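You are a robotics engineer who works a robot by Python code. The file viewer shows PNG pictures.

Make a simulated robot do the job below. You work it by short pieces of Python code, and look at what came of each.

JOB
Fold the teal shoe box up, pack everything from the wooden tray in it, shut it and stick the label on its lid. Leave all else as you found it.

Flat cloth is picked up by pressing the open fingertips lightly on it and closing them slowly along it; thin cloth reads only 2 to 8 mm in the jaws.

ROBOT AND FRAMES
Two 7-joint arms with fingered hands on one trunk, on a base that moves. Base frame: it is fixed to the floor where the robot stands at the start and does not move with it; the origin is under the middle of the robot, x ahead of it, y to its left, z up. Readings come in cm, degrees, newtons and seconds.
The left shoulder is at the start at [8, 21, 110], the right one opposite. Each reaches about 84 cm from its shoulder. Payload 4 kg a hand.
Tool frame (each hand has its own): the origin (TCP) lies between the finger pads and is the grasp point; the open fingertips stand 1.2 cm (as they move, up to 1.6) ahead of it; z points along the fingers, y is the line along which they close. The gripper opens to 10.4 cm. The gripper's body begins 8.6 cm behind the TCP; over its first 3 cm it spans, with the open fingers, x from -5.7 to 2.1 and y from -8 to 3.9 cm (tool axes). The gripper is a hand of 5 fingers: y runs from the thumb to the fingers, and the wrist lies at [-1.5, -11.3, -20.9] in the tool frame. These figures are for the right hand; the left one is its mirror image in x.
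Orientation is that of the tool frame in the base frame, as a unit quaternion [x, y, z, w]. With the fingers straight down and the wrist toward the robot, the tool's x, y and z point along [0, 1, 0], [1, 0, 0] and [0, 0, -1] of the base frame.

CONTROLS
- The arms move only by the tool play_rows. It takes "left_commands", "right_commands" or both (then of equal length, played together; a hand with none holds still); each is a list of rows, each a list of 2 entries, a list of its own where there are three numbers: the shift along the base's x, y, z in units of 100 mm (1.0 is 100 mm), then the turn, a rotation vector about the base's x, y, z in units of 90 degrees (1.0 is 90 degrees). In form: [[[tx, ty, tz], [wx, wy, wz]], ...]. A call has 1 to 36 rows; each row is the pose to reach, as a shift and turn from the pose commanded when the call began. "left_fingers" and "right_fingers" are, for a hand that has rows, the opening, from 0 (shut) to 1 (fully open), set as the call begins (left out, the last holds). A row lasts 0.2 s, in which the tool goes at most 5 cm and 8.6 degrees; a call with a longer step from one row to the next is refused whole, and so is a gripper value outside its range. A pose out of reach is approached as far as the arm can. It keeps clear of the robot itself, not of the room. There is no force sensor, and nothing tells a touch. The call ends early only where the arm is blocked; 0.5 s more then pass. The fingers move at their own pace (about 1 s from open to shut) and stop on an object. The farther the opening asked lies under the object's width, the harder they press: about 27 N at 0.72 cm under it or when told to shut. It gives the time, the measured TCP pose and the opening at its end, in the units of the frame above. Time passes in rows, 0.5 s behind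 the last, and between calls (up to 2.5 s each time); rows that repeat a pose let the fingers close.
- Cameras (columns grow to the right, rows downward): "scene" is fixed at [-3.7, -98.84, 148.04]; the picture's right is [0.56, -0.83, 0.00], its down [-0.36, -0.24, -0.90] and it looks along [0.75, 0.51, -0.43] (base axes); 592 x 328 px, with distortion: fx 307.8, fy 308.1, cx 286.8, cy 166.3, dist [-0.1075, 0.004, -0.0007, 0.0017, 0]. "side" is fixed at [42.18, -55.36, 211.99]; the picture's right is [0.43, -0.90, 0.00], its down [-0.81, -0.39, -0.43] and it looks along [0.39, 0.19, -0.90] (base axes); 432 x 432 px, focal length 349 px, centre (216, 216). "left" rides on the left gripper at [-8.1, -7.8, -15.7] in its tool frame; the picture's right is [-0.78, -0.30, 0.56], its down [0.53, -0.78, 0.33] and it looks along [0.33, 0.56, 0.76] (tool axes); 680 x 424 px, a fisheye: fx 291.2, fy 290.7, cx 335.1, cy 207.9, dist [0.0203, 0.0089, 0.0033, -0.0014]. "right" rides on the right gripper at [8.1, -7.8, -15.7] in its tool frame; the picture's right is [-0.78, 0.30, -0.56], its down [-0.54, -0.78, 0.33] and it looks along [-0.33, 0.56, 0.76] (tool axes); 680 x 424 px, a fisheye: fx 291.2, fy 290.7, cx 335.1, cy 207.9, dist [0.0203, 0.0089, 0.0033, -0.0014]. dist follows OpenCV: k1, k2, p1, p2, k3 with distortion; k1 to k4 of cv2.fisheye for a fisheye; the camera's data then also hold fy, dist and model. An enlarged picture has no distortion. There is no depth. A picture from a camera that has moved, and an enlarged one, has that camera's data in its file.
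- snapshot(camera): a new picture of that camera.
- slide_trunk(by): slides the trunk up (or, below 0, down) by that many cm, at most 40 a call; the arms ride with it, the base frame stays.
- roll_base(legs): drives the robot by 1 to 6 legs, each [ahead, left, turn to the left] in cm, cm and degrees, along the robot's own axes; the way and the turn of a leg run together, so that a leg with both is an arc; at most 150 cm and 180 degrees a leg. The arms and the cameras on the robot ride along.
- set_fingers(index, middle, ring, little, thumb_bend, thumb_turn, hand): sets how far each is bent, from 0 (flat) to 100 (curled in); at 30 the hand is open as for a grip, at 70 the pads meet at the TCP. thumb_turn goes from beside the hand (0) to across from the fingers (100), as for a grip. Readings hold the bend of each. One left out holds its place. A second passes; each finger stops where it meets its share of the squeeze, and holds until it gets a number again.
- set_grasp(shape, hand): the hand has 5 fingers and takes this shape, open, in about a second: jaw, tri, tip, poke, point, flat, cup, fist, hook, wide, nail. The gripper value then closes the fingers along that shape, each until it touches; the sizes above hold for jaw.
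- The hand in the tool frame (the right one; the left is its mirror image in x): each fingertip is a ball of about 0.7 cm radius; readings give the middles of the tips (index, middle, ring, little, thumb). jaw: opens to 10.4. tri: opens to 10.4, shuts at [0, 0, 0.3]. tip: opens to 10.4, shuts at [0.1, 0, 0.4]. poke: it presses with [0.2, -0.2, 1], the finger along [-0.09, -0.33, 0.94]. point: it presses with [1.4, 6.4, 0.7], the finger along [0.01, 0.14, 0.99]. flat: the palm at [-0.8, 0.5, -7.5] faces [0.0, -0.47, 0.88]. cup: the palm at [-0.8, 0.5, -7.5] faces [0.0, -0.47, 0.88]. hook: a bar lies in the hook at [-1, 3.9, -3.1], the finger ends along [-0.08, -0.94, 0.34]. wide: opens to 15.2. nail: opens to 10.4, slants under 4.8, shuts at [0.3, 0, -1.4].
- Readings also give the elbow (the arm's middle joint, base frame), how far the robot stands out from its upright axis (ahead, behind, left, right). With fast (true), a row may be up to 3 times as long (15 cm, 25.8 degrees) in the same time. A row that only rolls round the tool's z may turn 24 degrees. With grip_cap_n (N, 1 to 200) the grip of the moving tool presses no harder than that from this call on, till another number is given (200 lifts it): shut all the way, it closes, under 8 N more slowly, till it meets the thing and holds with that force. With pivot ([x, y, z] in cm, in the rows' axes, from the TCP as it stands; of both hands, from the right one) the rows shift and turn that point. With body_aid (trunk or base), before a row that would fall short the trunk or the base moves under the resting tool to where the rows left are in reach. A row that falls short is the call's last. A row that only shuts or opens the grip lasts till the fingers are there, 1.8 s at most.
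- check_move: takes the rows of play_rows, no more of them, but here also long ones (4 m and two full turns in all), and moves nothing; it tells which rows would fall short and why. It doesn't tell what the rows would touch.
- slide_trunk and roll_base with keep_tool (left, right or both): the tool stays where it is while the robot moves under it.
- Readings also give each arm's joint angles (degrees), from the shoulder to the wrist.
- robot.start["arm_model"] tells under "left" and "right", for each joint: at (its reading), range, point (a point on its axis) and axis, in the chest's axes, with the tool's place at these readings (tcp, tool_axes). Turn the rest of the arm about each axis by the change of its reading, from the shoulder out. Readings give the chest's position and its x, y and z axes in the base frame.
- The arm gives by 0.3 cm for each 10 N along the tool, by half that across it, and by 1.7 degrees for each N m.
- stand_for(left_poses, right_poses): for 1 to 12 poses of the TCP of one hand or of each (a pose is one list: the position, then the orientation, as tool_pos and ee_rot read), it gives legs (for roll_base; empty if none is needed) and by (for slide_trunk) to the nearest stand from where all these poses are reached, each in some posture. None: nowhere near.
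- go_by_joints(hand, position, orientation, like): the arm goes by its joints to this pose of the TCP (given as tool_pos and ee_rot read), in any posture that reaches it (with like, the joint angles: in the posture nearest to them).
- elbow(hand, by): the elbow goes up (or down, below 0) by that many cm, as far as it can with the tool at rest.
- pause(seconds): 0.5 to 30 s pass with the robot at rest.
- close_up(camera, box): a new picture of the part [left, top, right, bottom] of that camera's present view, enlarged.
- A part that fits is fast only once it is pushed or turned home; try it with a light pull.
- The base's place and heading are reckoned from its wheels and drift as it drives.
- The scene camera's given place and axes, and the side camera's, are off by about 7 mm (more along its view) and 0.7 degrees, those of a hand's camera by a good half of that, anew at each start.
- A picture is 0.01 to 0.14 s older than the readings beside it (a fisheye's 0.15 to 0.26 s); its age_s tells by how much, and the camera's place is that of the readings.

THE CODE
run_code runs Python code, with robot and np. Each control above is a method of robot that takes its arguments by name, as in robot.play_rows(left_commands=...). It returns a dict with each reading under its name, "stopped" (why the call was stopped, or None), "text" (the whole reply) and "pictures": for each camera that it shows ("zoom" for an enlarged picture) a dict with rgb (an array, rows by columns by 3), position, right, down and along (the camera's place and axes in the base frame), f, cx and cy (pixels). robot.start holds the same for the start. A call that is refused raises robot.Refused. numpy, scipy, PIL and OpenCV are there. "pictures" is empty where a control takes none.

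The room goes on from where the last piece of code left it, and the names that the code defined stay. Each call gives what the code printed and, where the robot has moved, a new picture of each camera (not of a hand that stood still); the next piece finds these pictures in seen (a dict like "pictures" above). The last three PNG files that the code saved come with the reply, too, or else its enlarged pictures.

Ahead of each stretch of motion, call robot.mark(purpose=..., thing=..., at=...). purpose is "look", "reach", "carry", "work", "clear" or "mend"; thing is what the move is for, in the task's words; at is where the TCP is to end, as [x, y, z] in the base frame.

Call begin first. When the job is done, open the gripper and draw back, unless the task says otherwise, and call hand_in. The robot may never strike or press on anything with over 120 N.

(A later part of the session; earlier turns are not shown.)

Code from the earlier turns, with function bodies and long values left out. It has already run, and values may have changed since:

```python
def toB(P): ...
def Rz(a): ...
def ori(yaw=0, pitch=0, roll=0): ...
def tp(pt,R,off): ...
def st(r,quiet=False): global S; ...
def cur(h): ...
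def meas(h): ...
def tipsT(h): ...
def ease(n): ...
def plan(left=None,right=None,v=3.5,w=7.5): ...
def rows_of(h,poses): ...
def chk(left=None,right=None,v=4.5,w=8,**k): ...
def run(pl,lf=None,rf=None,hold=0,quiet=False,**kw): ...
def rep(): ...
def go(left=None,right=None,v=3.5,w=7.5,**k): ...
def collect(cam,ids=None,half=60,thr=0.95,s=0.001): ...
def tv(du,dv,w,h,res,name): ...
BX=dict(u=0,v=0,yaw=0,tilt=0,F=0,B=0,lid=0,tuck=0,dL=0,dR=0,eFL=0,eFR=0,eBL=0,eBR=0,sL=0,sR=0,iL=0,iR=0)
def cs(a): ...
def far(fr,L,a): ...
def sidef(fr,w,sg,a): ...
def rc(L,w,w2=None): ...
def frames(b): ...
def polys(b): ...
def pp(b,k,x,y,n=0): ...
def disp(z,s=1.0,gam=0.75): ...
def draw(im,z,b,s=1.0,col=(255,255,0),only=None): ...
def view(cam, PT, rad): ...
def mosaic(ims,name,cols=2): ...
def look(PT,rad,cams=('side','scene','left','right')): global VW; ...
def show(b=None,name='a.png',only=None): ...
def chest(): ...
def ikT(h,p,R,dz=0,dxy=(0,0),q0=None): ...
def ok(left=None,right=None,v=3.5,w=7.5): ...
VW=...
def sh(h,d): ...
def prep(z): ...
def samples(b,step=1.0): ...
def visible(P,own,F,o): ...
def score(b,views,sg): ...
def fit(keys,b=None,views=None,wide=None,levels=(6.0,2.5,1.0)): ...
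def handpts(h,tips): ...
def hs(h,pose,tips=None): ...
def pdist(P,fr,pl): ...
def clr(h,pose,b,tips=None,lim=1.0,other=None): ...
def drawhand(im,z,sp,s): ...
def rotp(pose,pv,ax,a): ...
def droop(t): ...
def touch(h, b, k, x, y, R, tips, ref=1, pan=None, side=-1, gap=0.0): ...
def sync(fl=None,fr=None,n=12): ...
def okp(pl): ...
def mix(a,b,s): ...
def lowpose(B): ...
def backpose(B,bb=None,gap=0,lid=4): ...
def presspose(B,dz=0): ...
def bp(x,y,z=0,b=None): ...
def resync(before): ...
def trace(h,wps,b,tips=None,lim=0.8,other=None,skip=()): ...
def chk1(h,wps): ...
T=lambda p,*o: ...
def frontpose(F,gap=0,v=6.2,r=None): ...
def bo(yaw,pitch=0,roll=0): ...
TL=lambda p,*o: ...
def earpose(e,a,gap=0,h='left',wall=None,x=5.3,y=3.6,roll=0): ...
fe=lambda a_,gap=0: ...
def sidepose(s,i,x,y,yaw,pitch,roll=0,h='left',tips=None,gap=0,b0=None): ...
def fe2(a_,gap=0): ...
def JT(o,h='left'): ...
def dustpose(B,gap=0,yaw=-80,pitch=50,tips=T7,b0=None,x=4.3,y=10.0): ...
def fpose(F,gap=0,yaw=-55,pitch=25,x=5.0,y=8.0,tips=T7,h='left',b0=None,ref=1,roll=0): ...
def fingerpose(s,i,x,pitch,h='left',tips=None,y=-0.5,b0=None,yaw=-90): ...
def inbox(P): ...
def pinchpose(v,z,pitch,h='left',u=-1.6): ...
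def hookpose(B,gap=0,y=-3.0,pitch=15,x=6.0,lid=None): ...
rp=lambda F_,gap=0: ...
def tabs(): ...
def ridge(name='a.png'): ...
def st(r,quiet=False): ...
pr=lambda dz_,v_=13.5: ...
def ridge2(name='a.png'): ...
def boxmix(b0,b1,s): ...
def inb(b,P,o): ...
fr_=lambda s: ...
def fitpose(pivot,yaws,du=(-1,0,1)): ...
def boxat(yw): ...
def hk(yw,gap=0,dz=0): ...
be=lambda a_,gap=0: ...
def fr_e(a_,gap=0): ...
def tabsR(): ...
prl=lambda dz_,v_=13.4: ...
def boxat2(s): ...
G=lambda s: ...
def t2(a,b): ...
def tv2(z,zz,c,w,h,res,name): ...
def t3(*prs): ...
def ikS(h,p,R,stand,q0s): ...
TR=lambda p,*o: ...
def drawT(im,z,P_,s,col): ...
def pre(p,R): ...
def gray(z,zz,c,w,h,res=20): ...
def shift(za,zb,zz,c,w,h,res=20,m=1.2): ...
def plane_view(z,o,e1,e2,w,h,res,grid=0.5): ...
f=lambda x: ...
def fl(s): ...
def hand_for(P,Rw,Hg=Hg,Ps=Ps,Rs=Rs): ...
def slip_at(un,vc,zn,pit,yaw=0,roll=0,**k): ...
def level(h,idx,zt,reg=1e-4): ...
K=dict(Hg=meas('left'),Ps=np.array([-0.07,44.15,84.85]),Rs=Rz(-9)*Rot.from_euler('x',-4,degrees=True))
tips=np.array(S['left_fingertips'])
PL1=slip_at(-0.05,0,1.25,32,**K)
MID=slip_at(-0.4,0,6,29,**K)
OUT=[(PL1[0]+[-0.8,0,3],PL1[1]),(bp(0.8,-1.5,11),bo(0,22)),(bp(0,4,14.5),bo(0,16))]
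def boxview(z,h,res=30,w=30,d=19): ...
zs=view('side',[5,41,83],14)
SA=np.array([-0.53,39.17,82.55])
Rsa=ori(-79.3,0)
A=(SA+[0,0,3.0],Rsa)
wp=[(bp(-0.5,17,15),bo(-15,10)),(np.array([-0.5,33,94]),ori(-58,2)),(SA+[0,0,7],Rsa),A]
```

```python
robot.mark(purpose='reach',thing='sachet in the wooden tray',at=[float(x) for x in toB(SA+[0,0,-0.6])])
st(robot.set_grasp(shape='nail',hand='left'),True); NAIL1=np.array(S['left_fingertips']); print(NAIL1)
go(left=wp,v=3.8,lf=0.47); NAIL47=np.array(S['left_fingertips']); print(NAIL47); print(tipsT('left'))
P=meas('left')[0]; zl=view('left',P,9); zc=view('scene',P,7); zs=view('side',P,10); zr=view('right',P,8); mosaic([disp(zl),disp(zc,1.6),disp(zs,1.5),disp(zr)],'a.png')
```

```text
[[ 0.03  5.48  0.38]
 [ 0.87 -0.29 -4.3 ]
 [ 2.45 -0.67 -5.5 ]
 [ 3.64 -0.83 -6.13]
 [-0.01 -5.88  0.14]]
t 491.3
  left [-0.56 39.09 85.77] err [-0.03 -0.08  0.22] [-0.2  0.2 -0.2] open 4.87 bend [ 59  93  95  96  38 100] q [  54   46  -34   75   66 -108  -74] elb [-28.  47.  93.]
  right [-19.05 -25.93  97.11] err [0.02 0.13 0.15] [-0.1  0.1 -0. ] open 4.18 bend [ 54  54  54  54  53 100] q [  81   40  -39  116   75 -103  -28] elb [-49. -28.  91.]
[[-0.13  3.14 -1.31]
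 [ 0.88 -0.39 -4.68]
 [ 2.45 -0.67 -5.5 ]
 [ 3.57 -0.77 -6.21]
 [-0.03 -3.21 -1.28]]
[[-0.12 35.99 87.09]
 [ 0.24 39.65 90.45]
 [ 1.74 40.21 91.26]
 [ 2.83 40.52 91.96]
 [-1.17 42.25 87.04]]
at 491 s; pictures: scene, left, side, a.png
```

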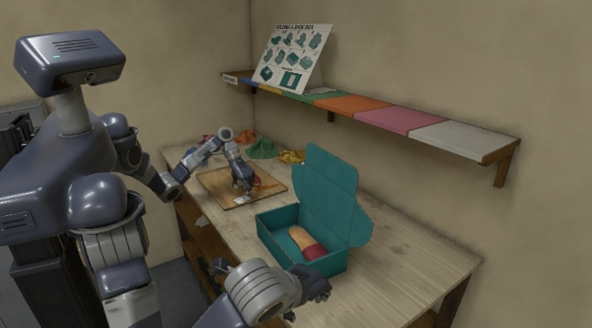

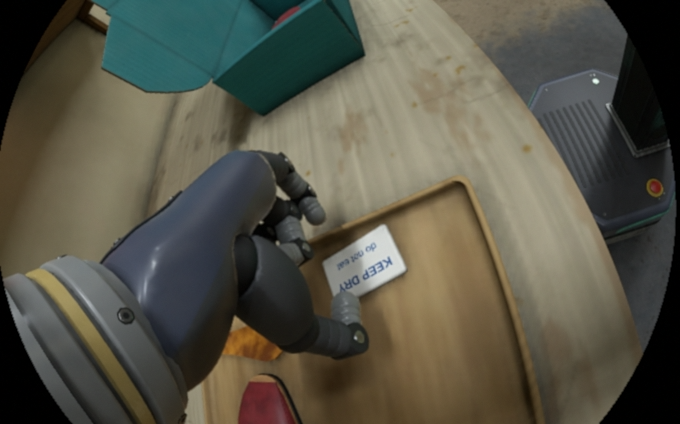

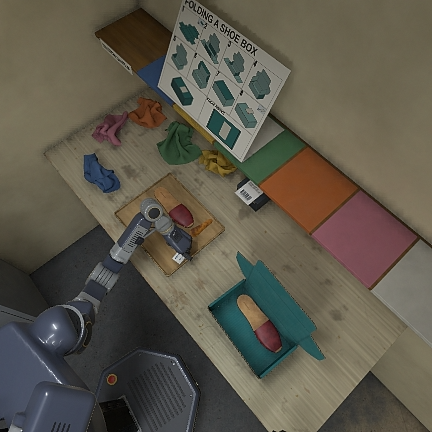

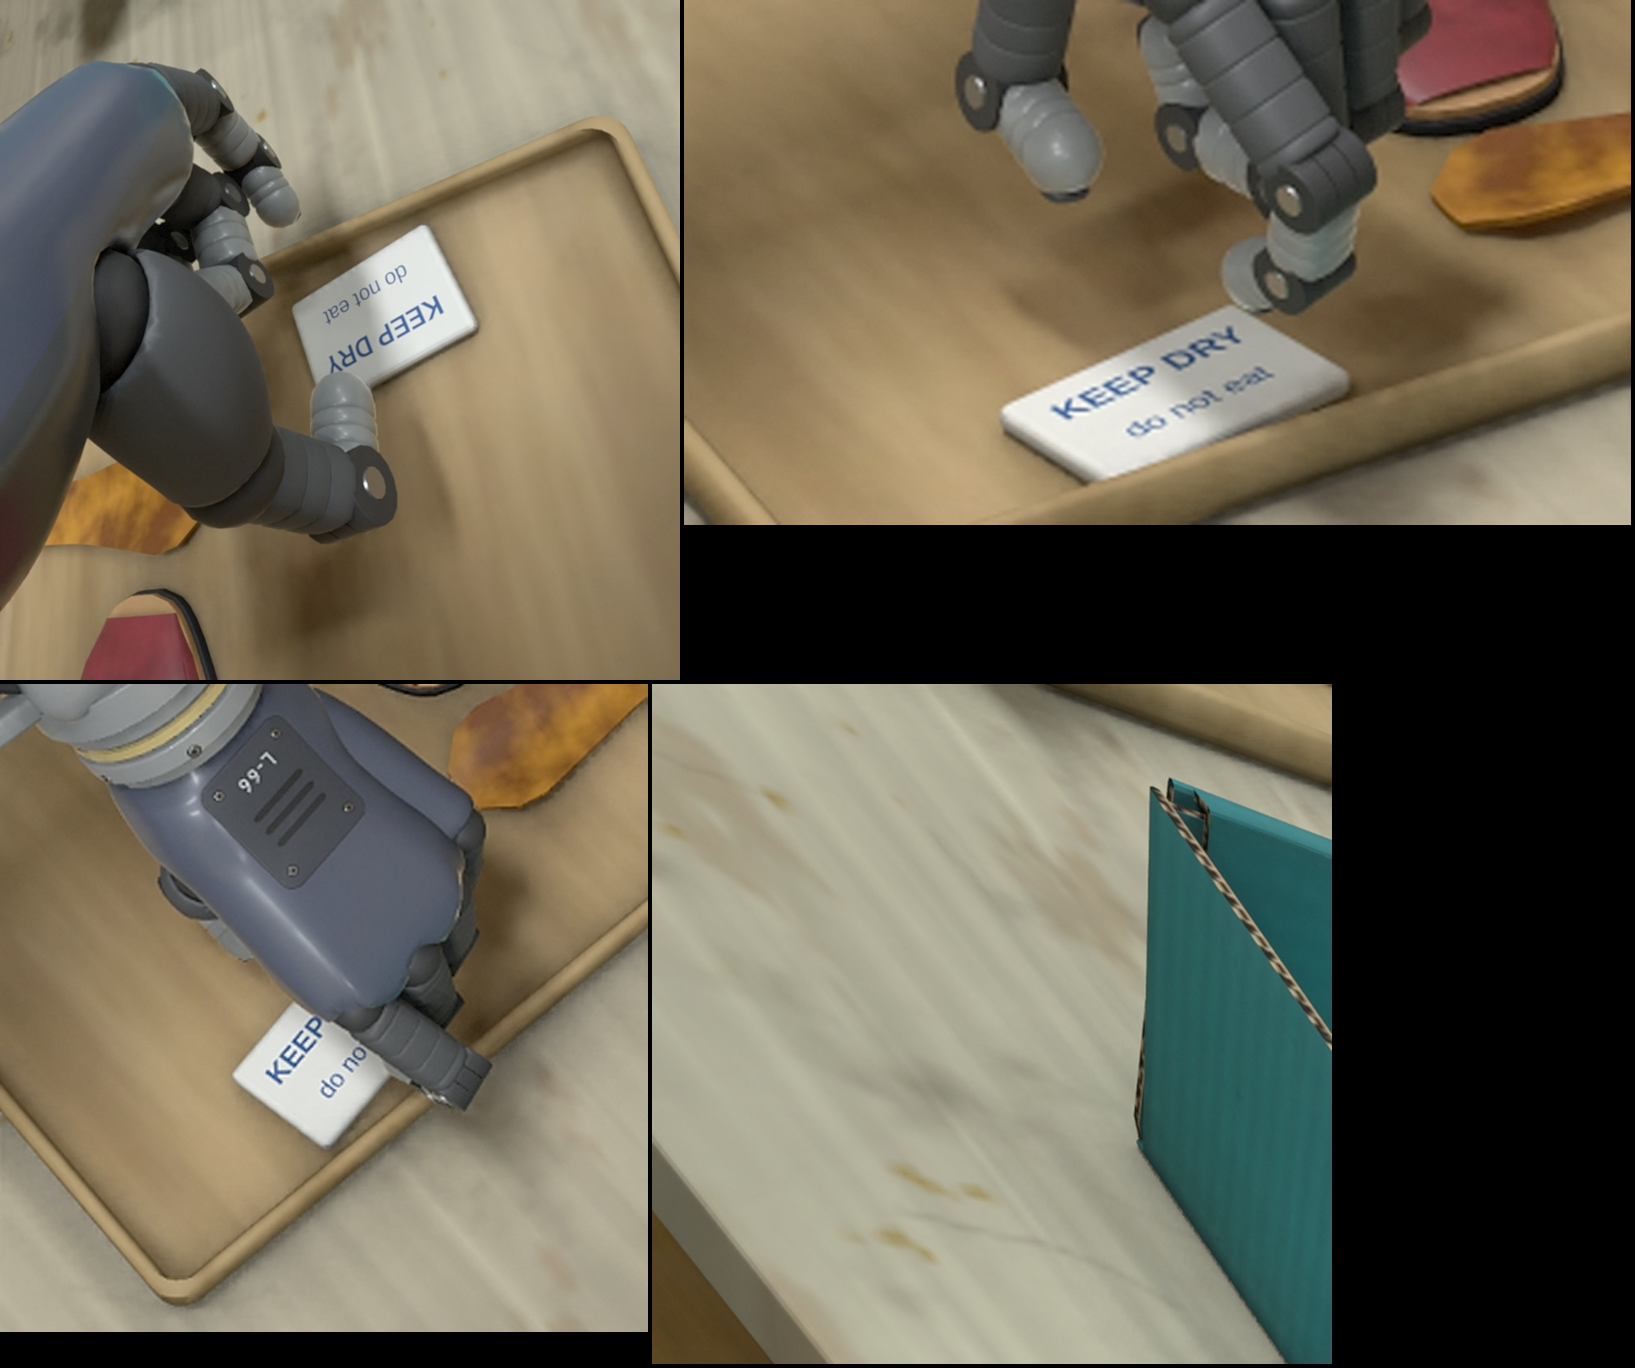

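```python
it=np.array([0.03,5.48,0.38]); d=np.array([-0.33,0.94,0]); c=np.array([0.2,36.88,0])
Rp=ori(-79.3,-1.5)
wp=[tp(c+[0,0,85.3],Rp,it),tp(c+[0,0,83.5],Rp,it)]
wp2=[tp(c+0.5*d+[0,0,83.32],Rp,it),tp(c+3.5*d+[0,0,83.28],Rp,it)]
print(ok(left=wp+wp2))
robot.mark(purpose='work',thing='sachet: slide it off the tray rim to make room for the pinch',at=[float(x) for x in toB(wp2[-1][0])])
go(left=wp,v=1.6,lf=1.0); print(tipsT('left')[[0,4]])
P=tipsT('left')[0]; za=view('left',P,4); zb=view('scene',P,4)
mosaic([disp(za),disp(zb,1.6)],'a.png')
```

```text
True
t 492.8
  left [-0.81 42.32 84.06] err [0.04 0.07 0.04] [-0.4  0.2 -0.1] open 10.02 bend [32 93 95 96 30 97] q [  60   49  -43   71   70 -104  -78] elb [-30.  50.  94.]
  right [-19.06 -25.89  97.13] err [0.02 0.17 0.17] [-0.1  0.1 -0. ] open 4.18 bend [ 54  54  54  54  53 100] q [  81   40  -39  116   75 -103  -28] elb [-49. -28.  91.]
[[ 0.14 36.92 83.64]
 [-1.9  48.15 84.  ]]
at 493 s; pictures: scene, left, side, a.png
```

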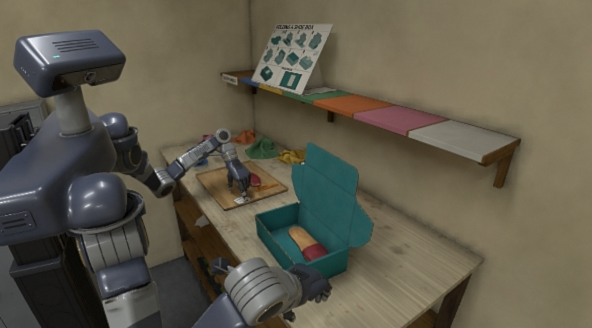

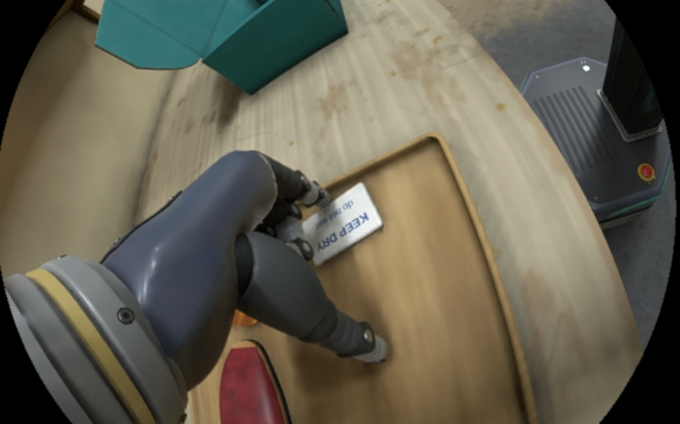

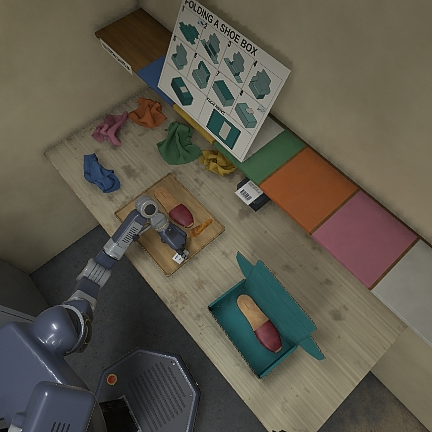

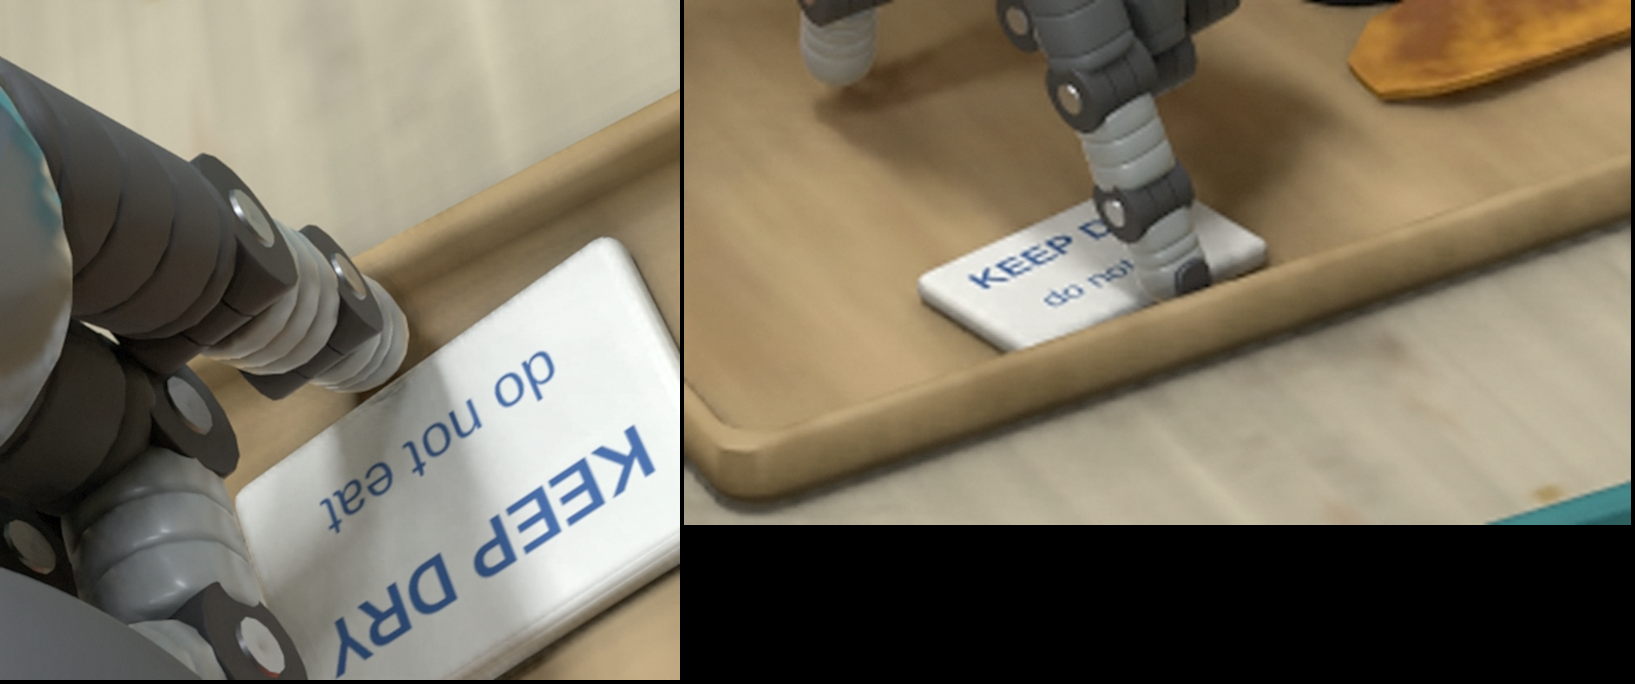

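```python
go(left=wp2,v=1.0); print(tipsT('left')[[0,4]])
P=np.array([-1.6,42.3,83]); za=view('left',P,6); zb=view('scene',P,6)
mosaic([tv2(za,83.08,(-1,42),14,14,45,None),tv2(zb,83.08,(-1,42),14,14,45,None)],'a.png')
```

```text
t 494.1
  left [-1.92 45.5  83.94] err [ 0.08 -0.04  0.14] [-0.6  0.1 -0.1] open 9.77 bend [30 93 95 96 30 97] q [  64   50  -42   69   70 -106  -83] elb [-30.  51.  95.]
  right [-19.06 -25.93  97.12] err [0.01 0.13 0.16] [-0.1  0.1 -0. ] open 4.18 bend [ 54  54  54  54  53 100] q [  81   40  -39  116   75 -103  -28] elb [-49. -28.  91.]
[[-0.81 39.64 83.65]
 [-3.02 51.33 83.85]]
at 494 s; pictures: scene, left, side, a.png
```

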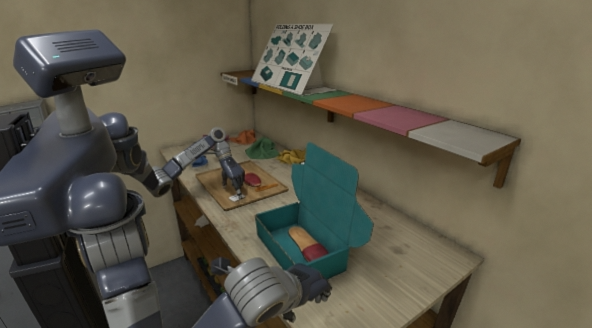

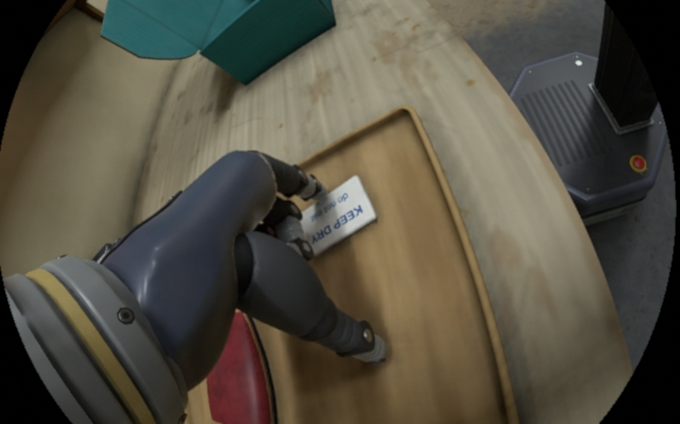

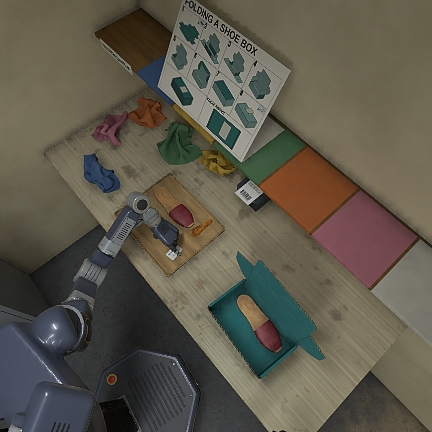

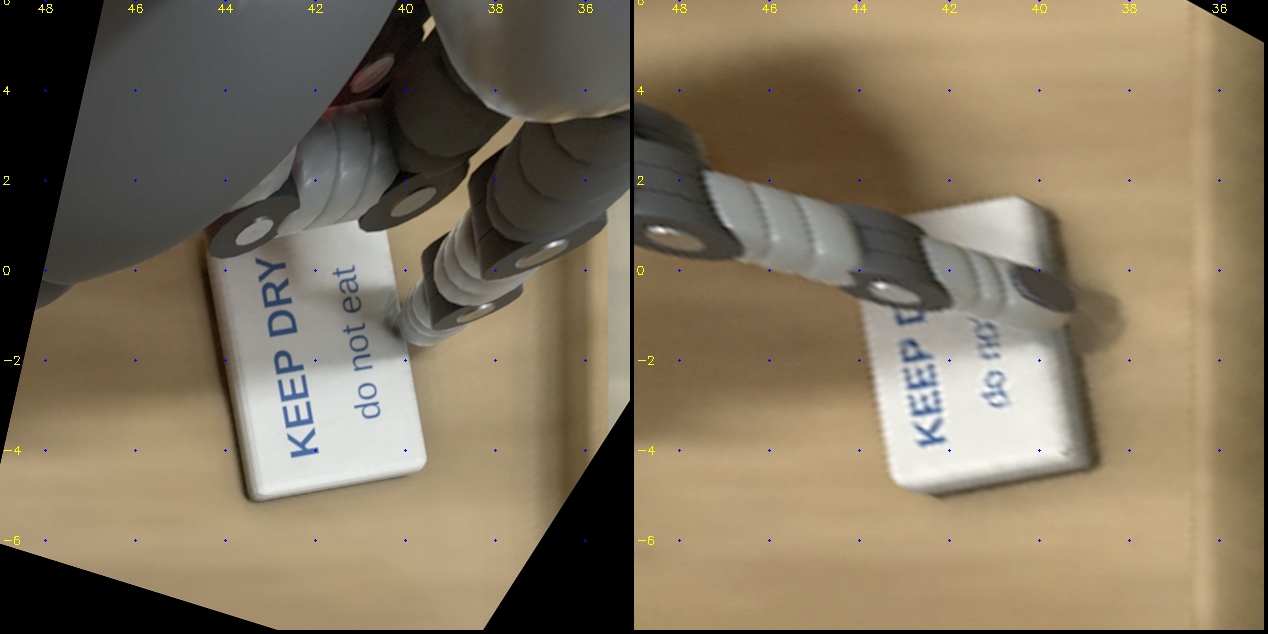

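```python
Rsa=ori(-80.5,0); mid=np.array([-0.08,-0.03,-1.3])
SA=np.array([-1.78,41.95,82.55])
Gs=tp(SA+[0,0,0.4],Rsa,mid); As=tp(SA+[0,0,2.6],Rsa,mid)
robot.mark(purpose='reach',thing='sachet in the wooden tray',at=[float(x) for x in toB(Gs[0])])
c0=cur('left'); pl=plan(left=[(c0[0]+[0.1,-1.2,0.5],c0[1]),As,Gs],v=1.4)
run(pl,lf=0.47); print(tipsT('left')[[0,4]])
run({'left':[Gs]},lf=0.0,grip_cap_n=5,hold=3); print(tipsT('left')[[0,4]])
P=np.array([-1.8,42,83.3]); za=view('left',P,6); zb=view('scene',P,5); mosaic([disp(za),disp(zb,1.6)],'a.png')
```

```text
t 495.8
  left [-1.8  41.66 82.64] err [-0.11 -0.27  0.99] [-0.7 -0.2 -0.1] open 5.04 bend [ 57  94  96  98  40 100] q [  61   46  -42   72   69 -104  -81] elb [-30.  49.  93.]
  right [-19.1  -25.97  97.01] err [-0.03  0.08  0.05] [-0.  -0.1 -0. ] open 4.18 bend [ 54  54  54  54  53 100] q [  81   40  -39  116   75 -103  -28] elb [-49. -28.  91.]
[[-1.34 38.63 83.39]
 [-2.39 44.33 84.07]]
t 497.9
  left [-1.69 41.72 82.27] err [ 0.01 -0.21  0.62] [-0.1  0.2 -0.1] open 2.2 bend [ 72  93  95  97  50 100] q [  61   46  -43   72   69 -104  -81] elb [-30.  49.  93.]
  right [-18.95 -25.88  97.06] err [0.12 0.18 0.1 ] [-0.  -0.1 -0. ] open 4.18 bend [ 54  54  54  54  53 100] q [  81   40  -39  116   75 -103  -28] elb [-49. -28.  91.]
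[[-1.7  39.78 83.65]
 [-2.12 43.28 83.96]]
at 498 s; pictures: scene, left, side, a.png
```

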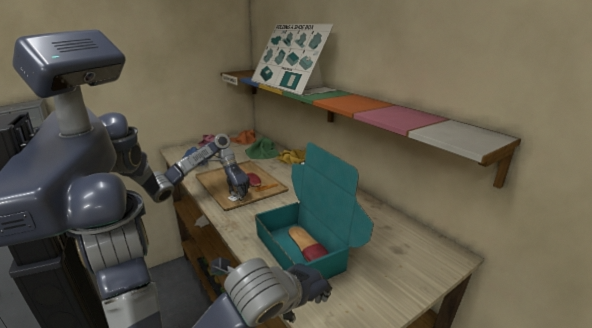

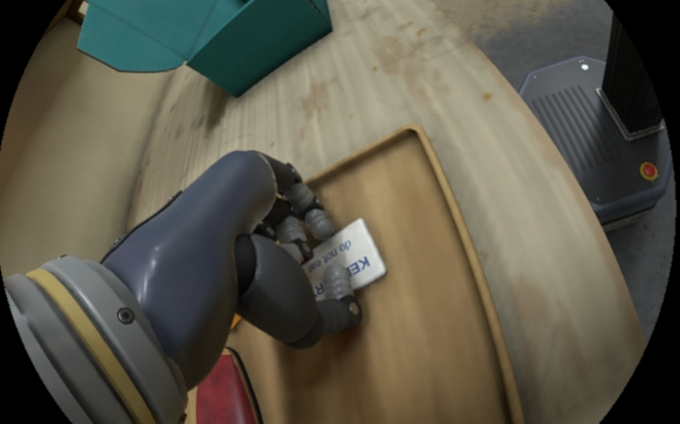

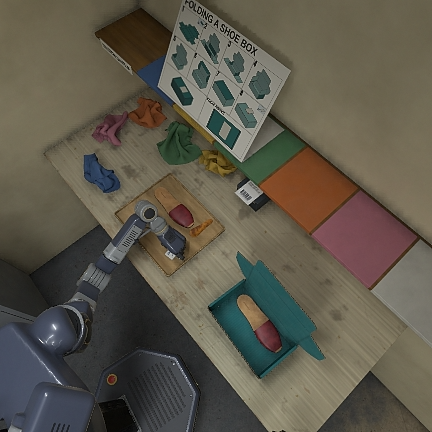

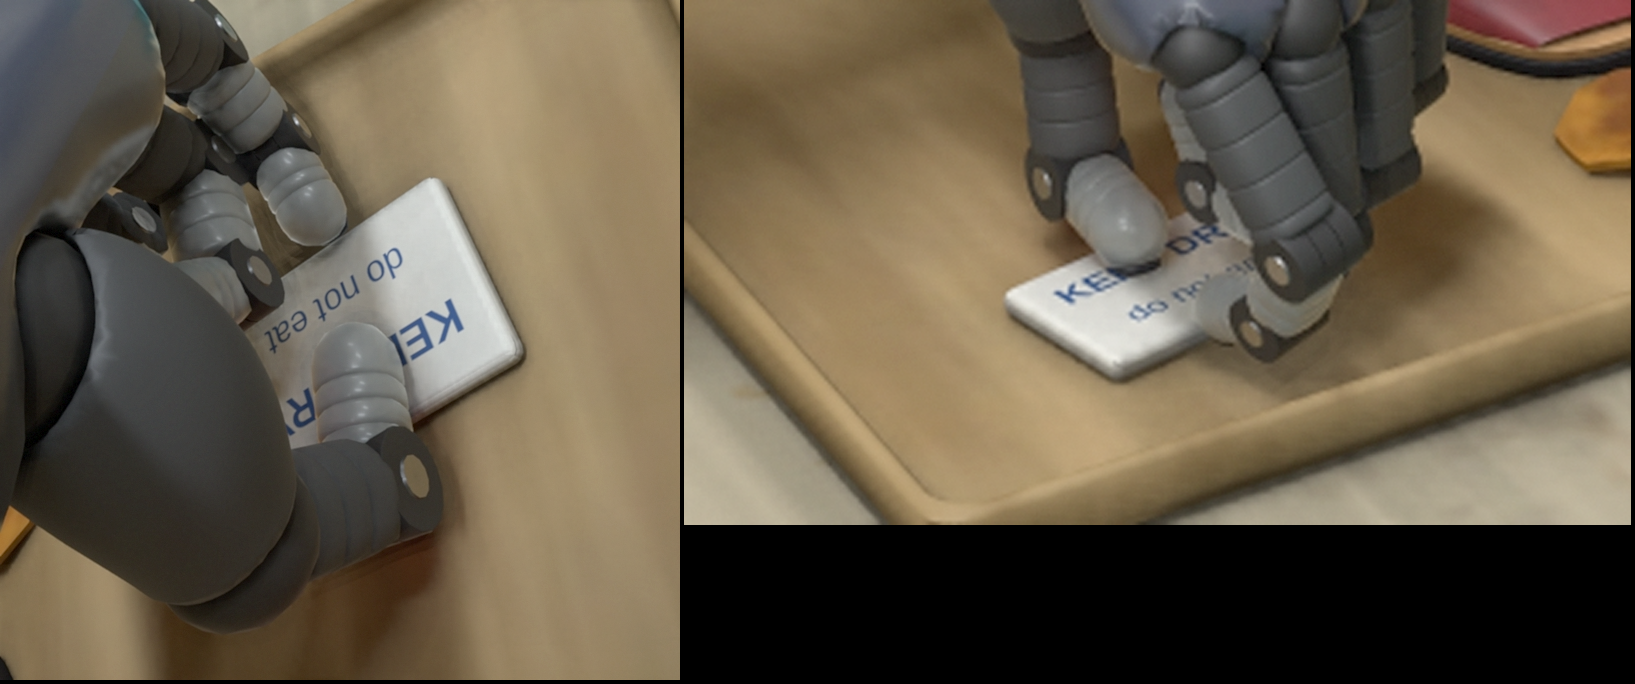

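```python
robot.mark(purpose='mend',thing='sachet in the wooden tray',at=[float(x) for x in toB(Gs[0])])
As=tp(SA+[0,0.3,2.1],Rsa,mid)
go(left=[As],v=1.6,lf=0.47,hold=4); print(tipsT('left')[[0,4]],S['left_fingertips'])
P=np.array([-1.8,42,83.3]); za=view('left',P,6); zb=view('scene',P,6)
mosaic([tv2(za,83.08,(-1,42),14,14,45,None),tv2(zb,83.08,(-1,42),14,14,45,None)],'a.png')
```

```text
t 499.2
  left [-1.7  42.14 83.41] err [-0.   -0.09  0.06] [-0.2  0.3  0.1] open 4.95 bend [ 59  93  95  96  38 100] q [  62   48  -43   72   71 -105  -80] elb [-30.  50.  94.]
  right [-18.92 -25.82  97.08] err [0.15 0.23 0.12] [-0.1  0.1 -0. ] open 4.18 bend [ 54  54  54  54  53 100] q [  81   41  -39  116   75 -103  -28] elb [-49. -28.  91.]
[[-1.24 38.99 84.71]
 [-2.32 45.21 84.74]] [[-0.08, 3.19, -1.29], [0.93, -0.41, -4.68], [2.55, -0.69, -5.55], [3.62, -0.86, -6.1], [-0.11, -3.13, -1.34]]
at 499 s; pictures: scene, left, side, a.png
```

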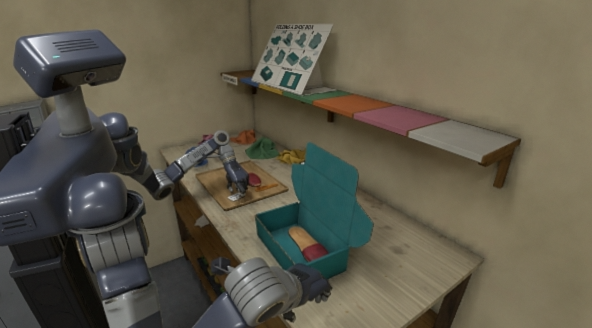

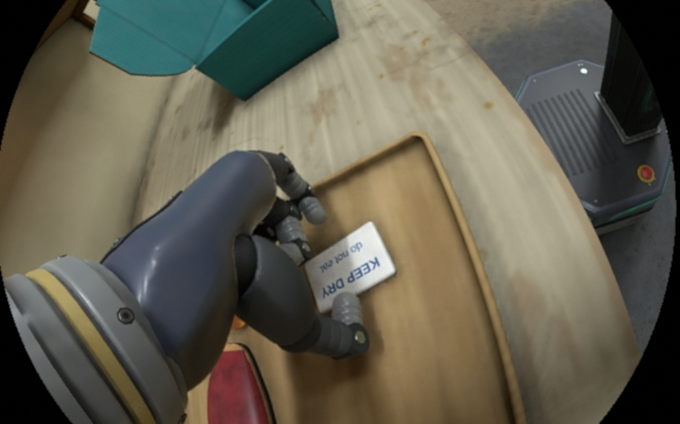

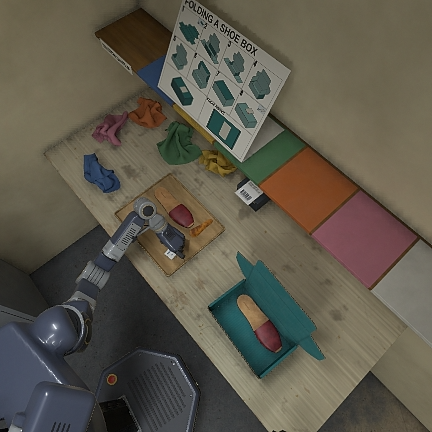

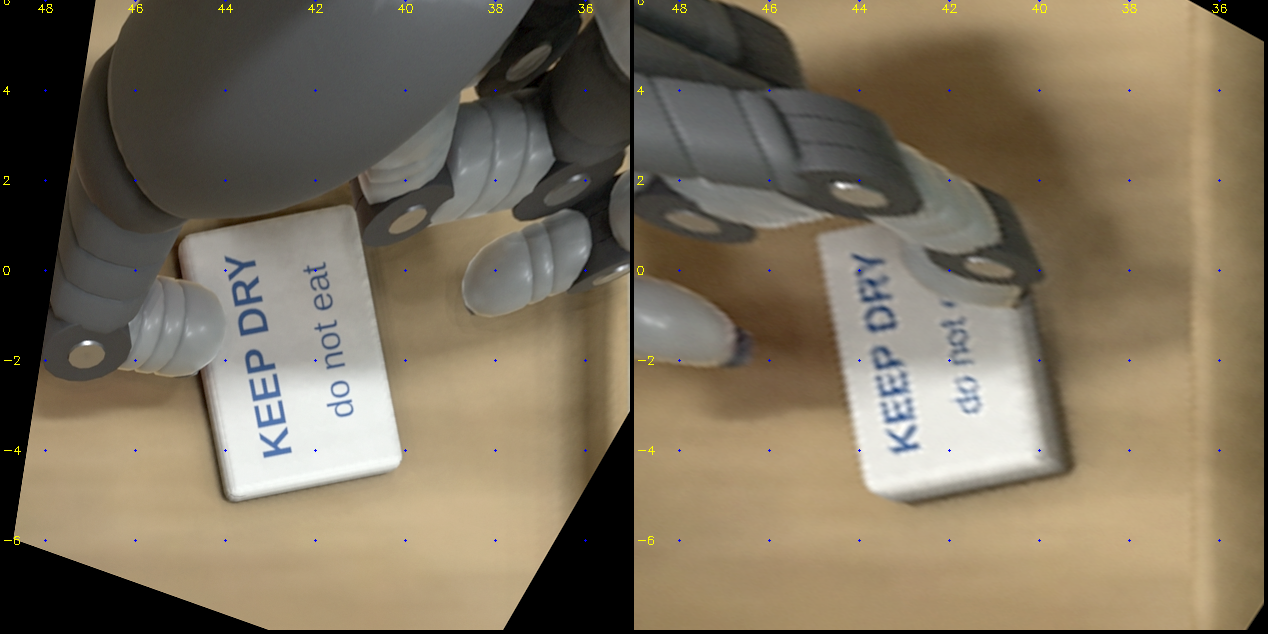

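```python
T_=tipsT('left')[[0,4]]; dxy=np.array([-1.8,42.52,0])-T_.mean(0); dxy[2]=0
c0=cur('left'); Rsa=Rz(1)*c0[1]; Gs=(c0[0]+dxy+[0,0,83.0-T_.mean(0)[2]],Rsa)
go(left=[(c0[0]+dxy+[0,0,-0.4],Rsa),Gs],v=0.8); T_=tipsT('left')[[0,4]]; print(T_)
if abs(T_[0,2]-T_[1,2])<0.25:
    run({'left':[Gs]},lf=0.0,grip_cap_n=5,hold=2); print(tipsT('left')[[0,4]])
P=np.array([-1.8,42.5,83.3]); za=view('left',P,6); zb=view('scene',P,5); mosaic([disp(za),disp(zb,1.6)],'a.png')
```

```text
t 500.1
  left [-1.74 42.53 81.93] err [-0.02 -0.13  0.31] [-0.3  0.2  0.1] open 4.9 bend [ 59  93  95  96  38 100] q [  62   46  -43   71   69 -103  -81] elb [-30.  49.  93.]
  right [-18.94 -25.83  97.09] err [0.13 0.23 0.13] [-0.  -0.1 -0. ] open 4.18 bend [ 54  54  54  54  53 100] q [  81   40  -39  116   75 -103  -28] elb [-49. -28.  91.]
[[-1.23 39.38 83.23]
 [-2.42 45.59 83.26]]
t 501.2
  left [-1.7  42.67 81.82] err [0.01 0.02 0.2 ] [-0.4  0.4 -0. ] open 3.53 bend [ 68  94  96  97  46 100] q [  62   46  -43   70   69 -103  -81] elb [-31.  49.  94.]
  right [-18.94 -25.93  97.11] err [0.13 0.13 0.15] [-0.1  0.1 -0. ] open 4.18 bend [ 54  54  54  54  53 100] q [  81   40  -39  116   75 -103  -28] elb [-49. -28.  91.]
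[[-1.41 40.27 83.22]
 [-2.28 45.16 83.33]]
at 501 s; pictures: scene, left, side, a.png
```

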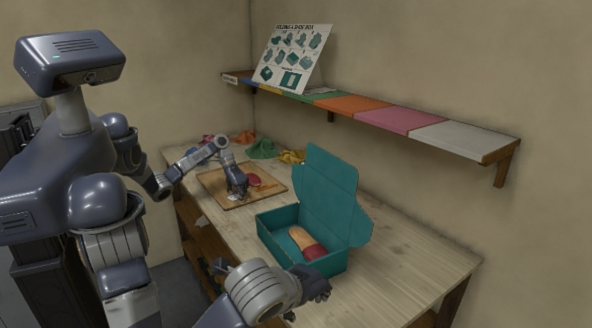

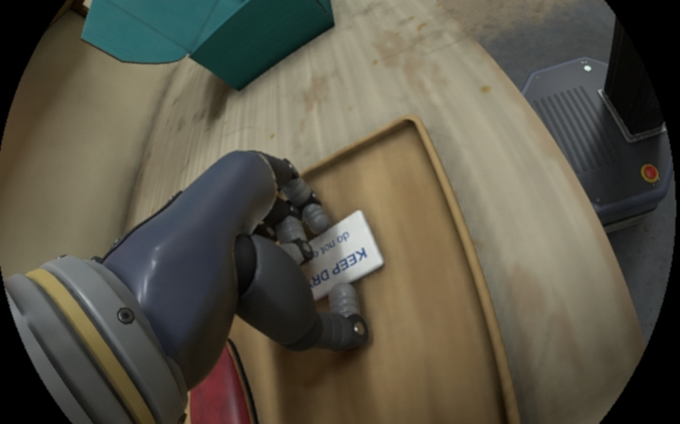

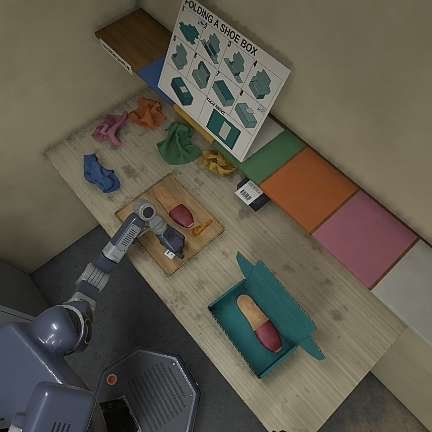

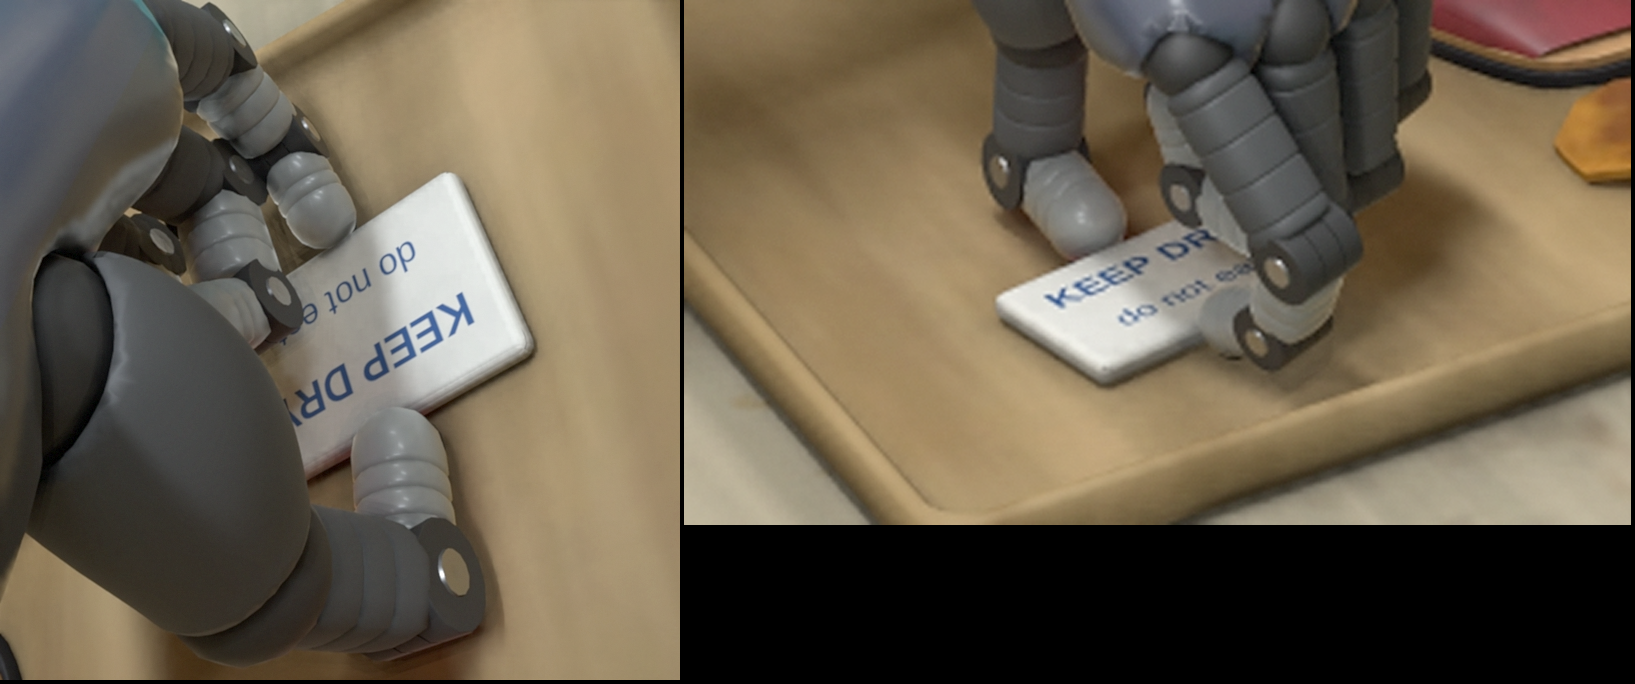

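```python
robot.mark(purpose='carry',thing='sachet into the shoe box',at=[float(x) for x in toB(bp(-3.5,5,0.5))])
go(left=[sh('left',[0,0,3])],v=0.8); print(tipsT('left')[[0,4]])
P=tipsT('left')[[0,4]].mean(0); za=view('left',P,6); zb=view('scene',P,6); mosaic([disp(za),disp(zb,1.6)],'a.png')
```

```text
t 502.6
  left [-1.74 42.6  84.87] err [-0.02 -0.05  0.25] [-0.1  0.3 -0. ] open 3.36 bend [ 69 100 100 100  48 100] q [  62   48  -42   73   71 -106  -78] elb [-30.  50.  94.]
  right [-18.95 -25.93  97.11] err [0.12 0.12 0.15] [-0.1  0.1 -0. ] open 4.18 bend [ 54  54  54  54  53 100] q [  81   40  -39  116   75 -103  -28] elb [-49. -28.  91.]
[[-1.45 40.19 86.26]
 [-2.35 45.16 86.3 ]]
at 503 s; pictures: scene, left, side, a.png
```

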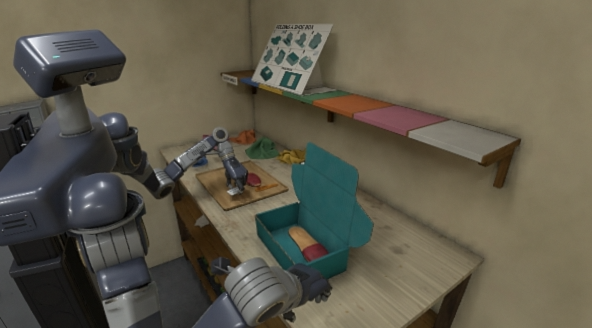

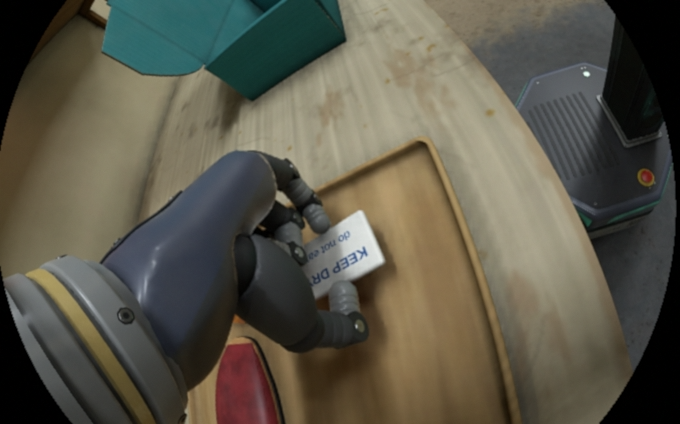

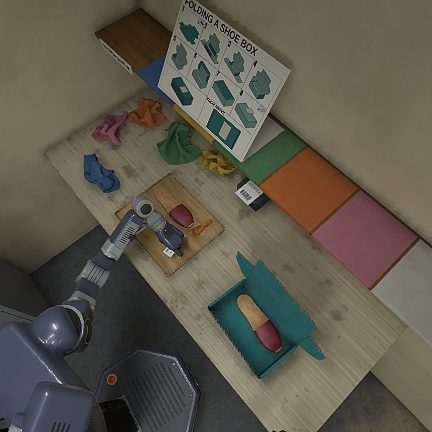

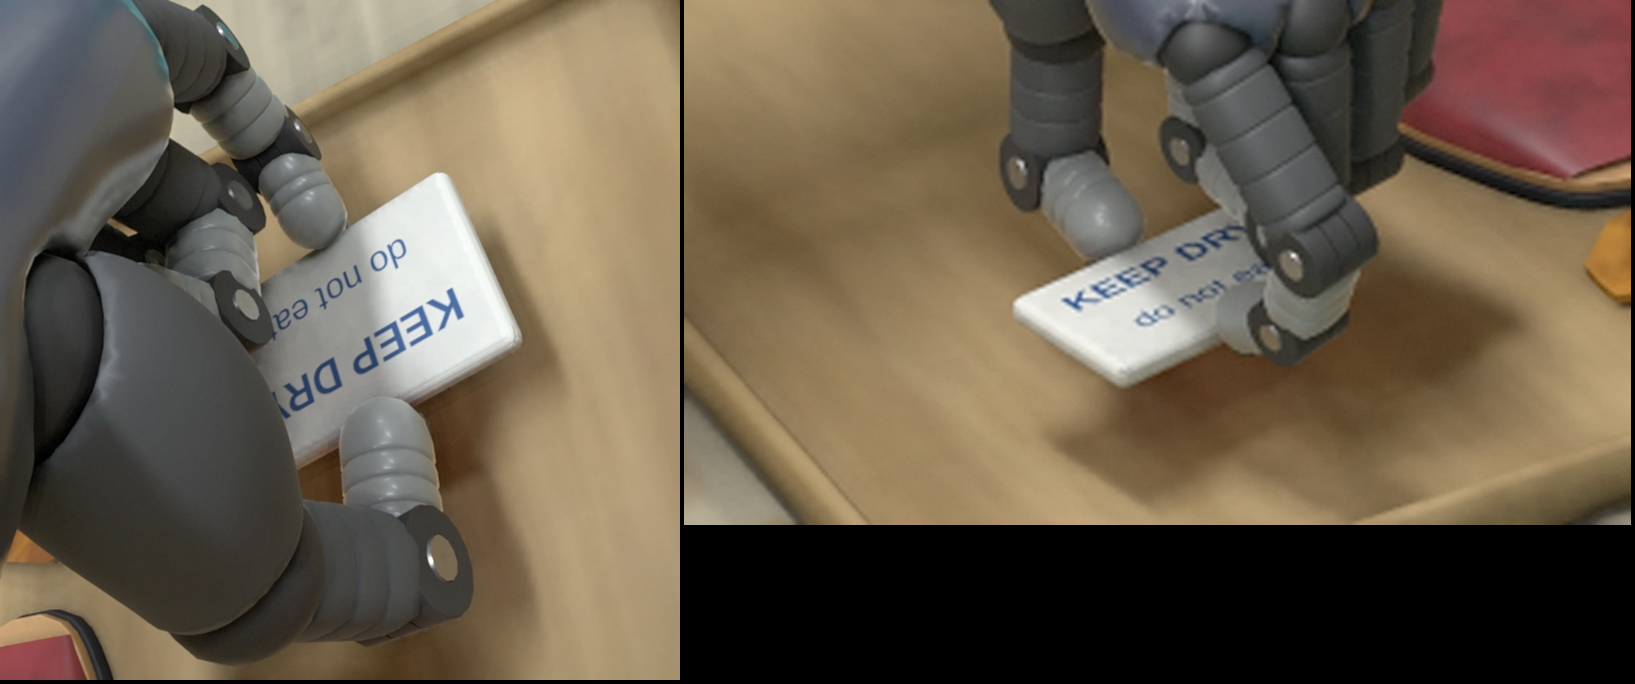

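```python
tips=np.array(S['left_fingertips']); mid=tips[[0,4]].mean(0)
Rb=bo(-65,0); Pb=tp(bp(-3.1,4.5,1.05),Rb,mid)
wp=[sh('left',[0,-0.3,4]),tp([-2.0,36,94.0],ori(-78,0),mid),tp(bp(-3,17,12.3),bo(-68,0),mid),tp(bp(-3.1,5.5,11),Rb,mid),tp(bp(-3.1,4.5,6),Rb,mid),Pb]
print(ok(left=wp)); good=trace('left',wp,BX,tips,lim=1.0,other=hs('right',cur('right')))
robot.mark(purpose='carry',thing='sachet into the shoe box',at=[float(x) for x in toB(Pb[0])])
go(left=wp,v=2.6); print(inbox(tipsT('left')[[0,4]]))
look(bp(0,2,3),15); show()
```

```text
True
   l 26 / 28 base:thT 0.7i, table:thT 0.9
   l 27 / 28 base:thT 0.0i, table:thT 0.2
t 507.4
  left [-2.03  6.15 81.82] err [-0.01  0.02  0.16] [-0.4  0.1 -0.1] open 3.36 bend [ 69 100 100 100  48 100] q [ 26  46 -64  86  55 -70 -21] elb [-23.  40.  94.]
  right [-19.01 -26.03  97.08] err [0.06 0.02 0.12] [-0.  -0.1 -0. ] open 4.18 bend [ 54  54  54  54  53 100] q [  81   40  -39  116   75 -103  -28] elb [-49. -28.  91.]
[[-2.05  2.24  1.21]
 [-4.11  6.65  1.26]]
at 507 s; pictures: scene, left, side, a.png
```

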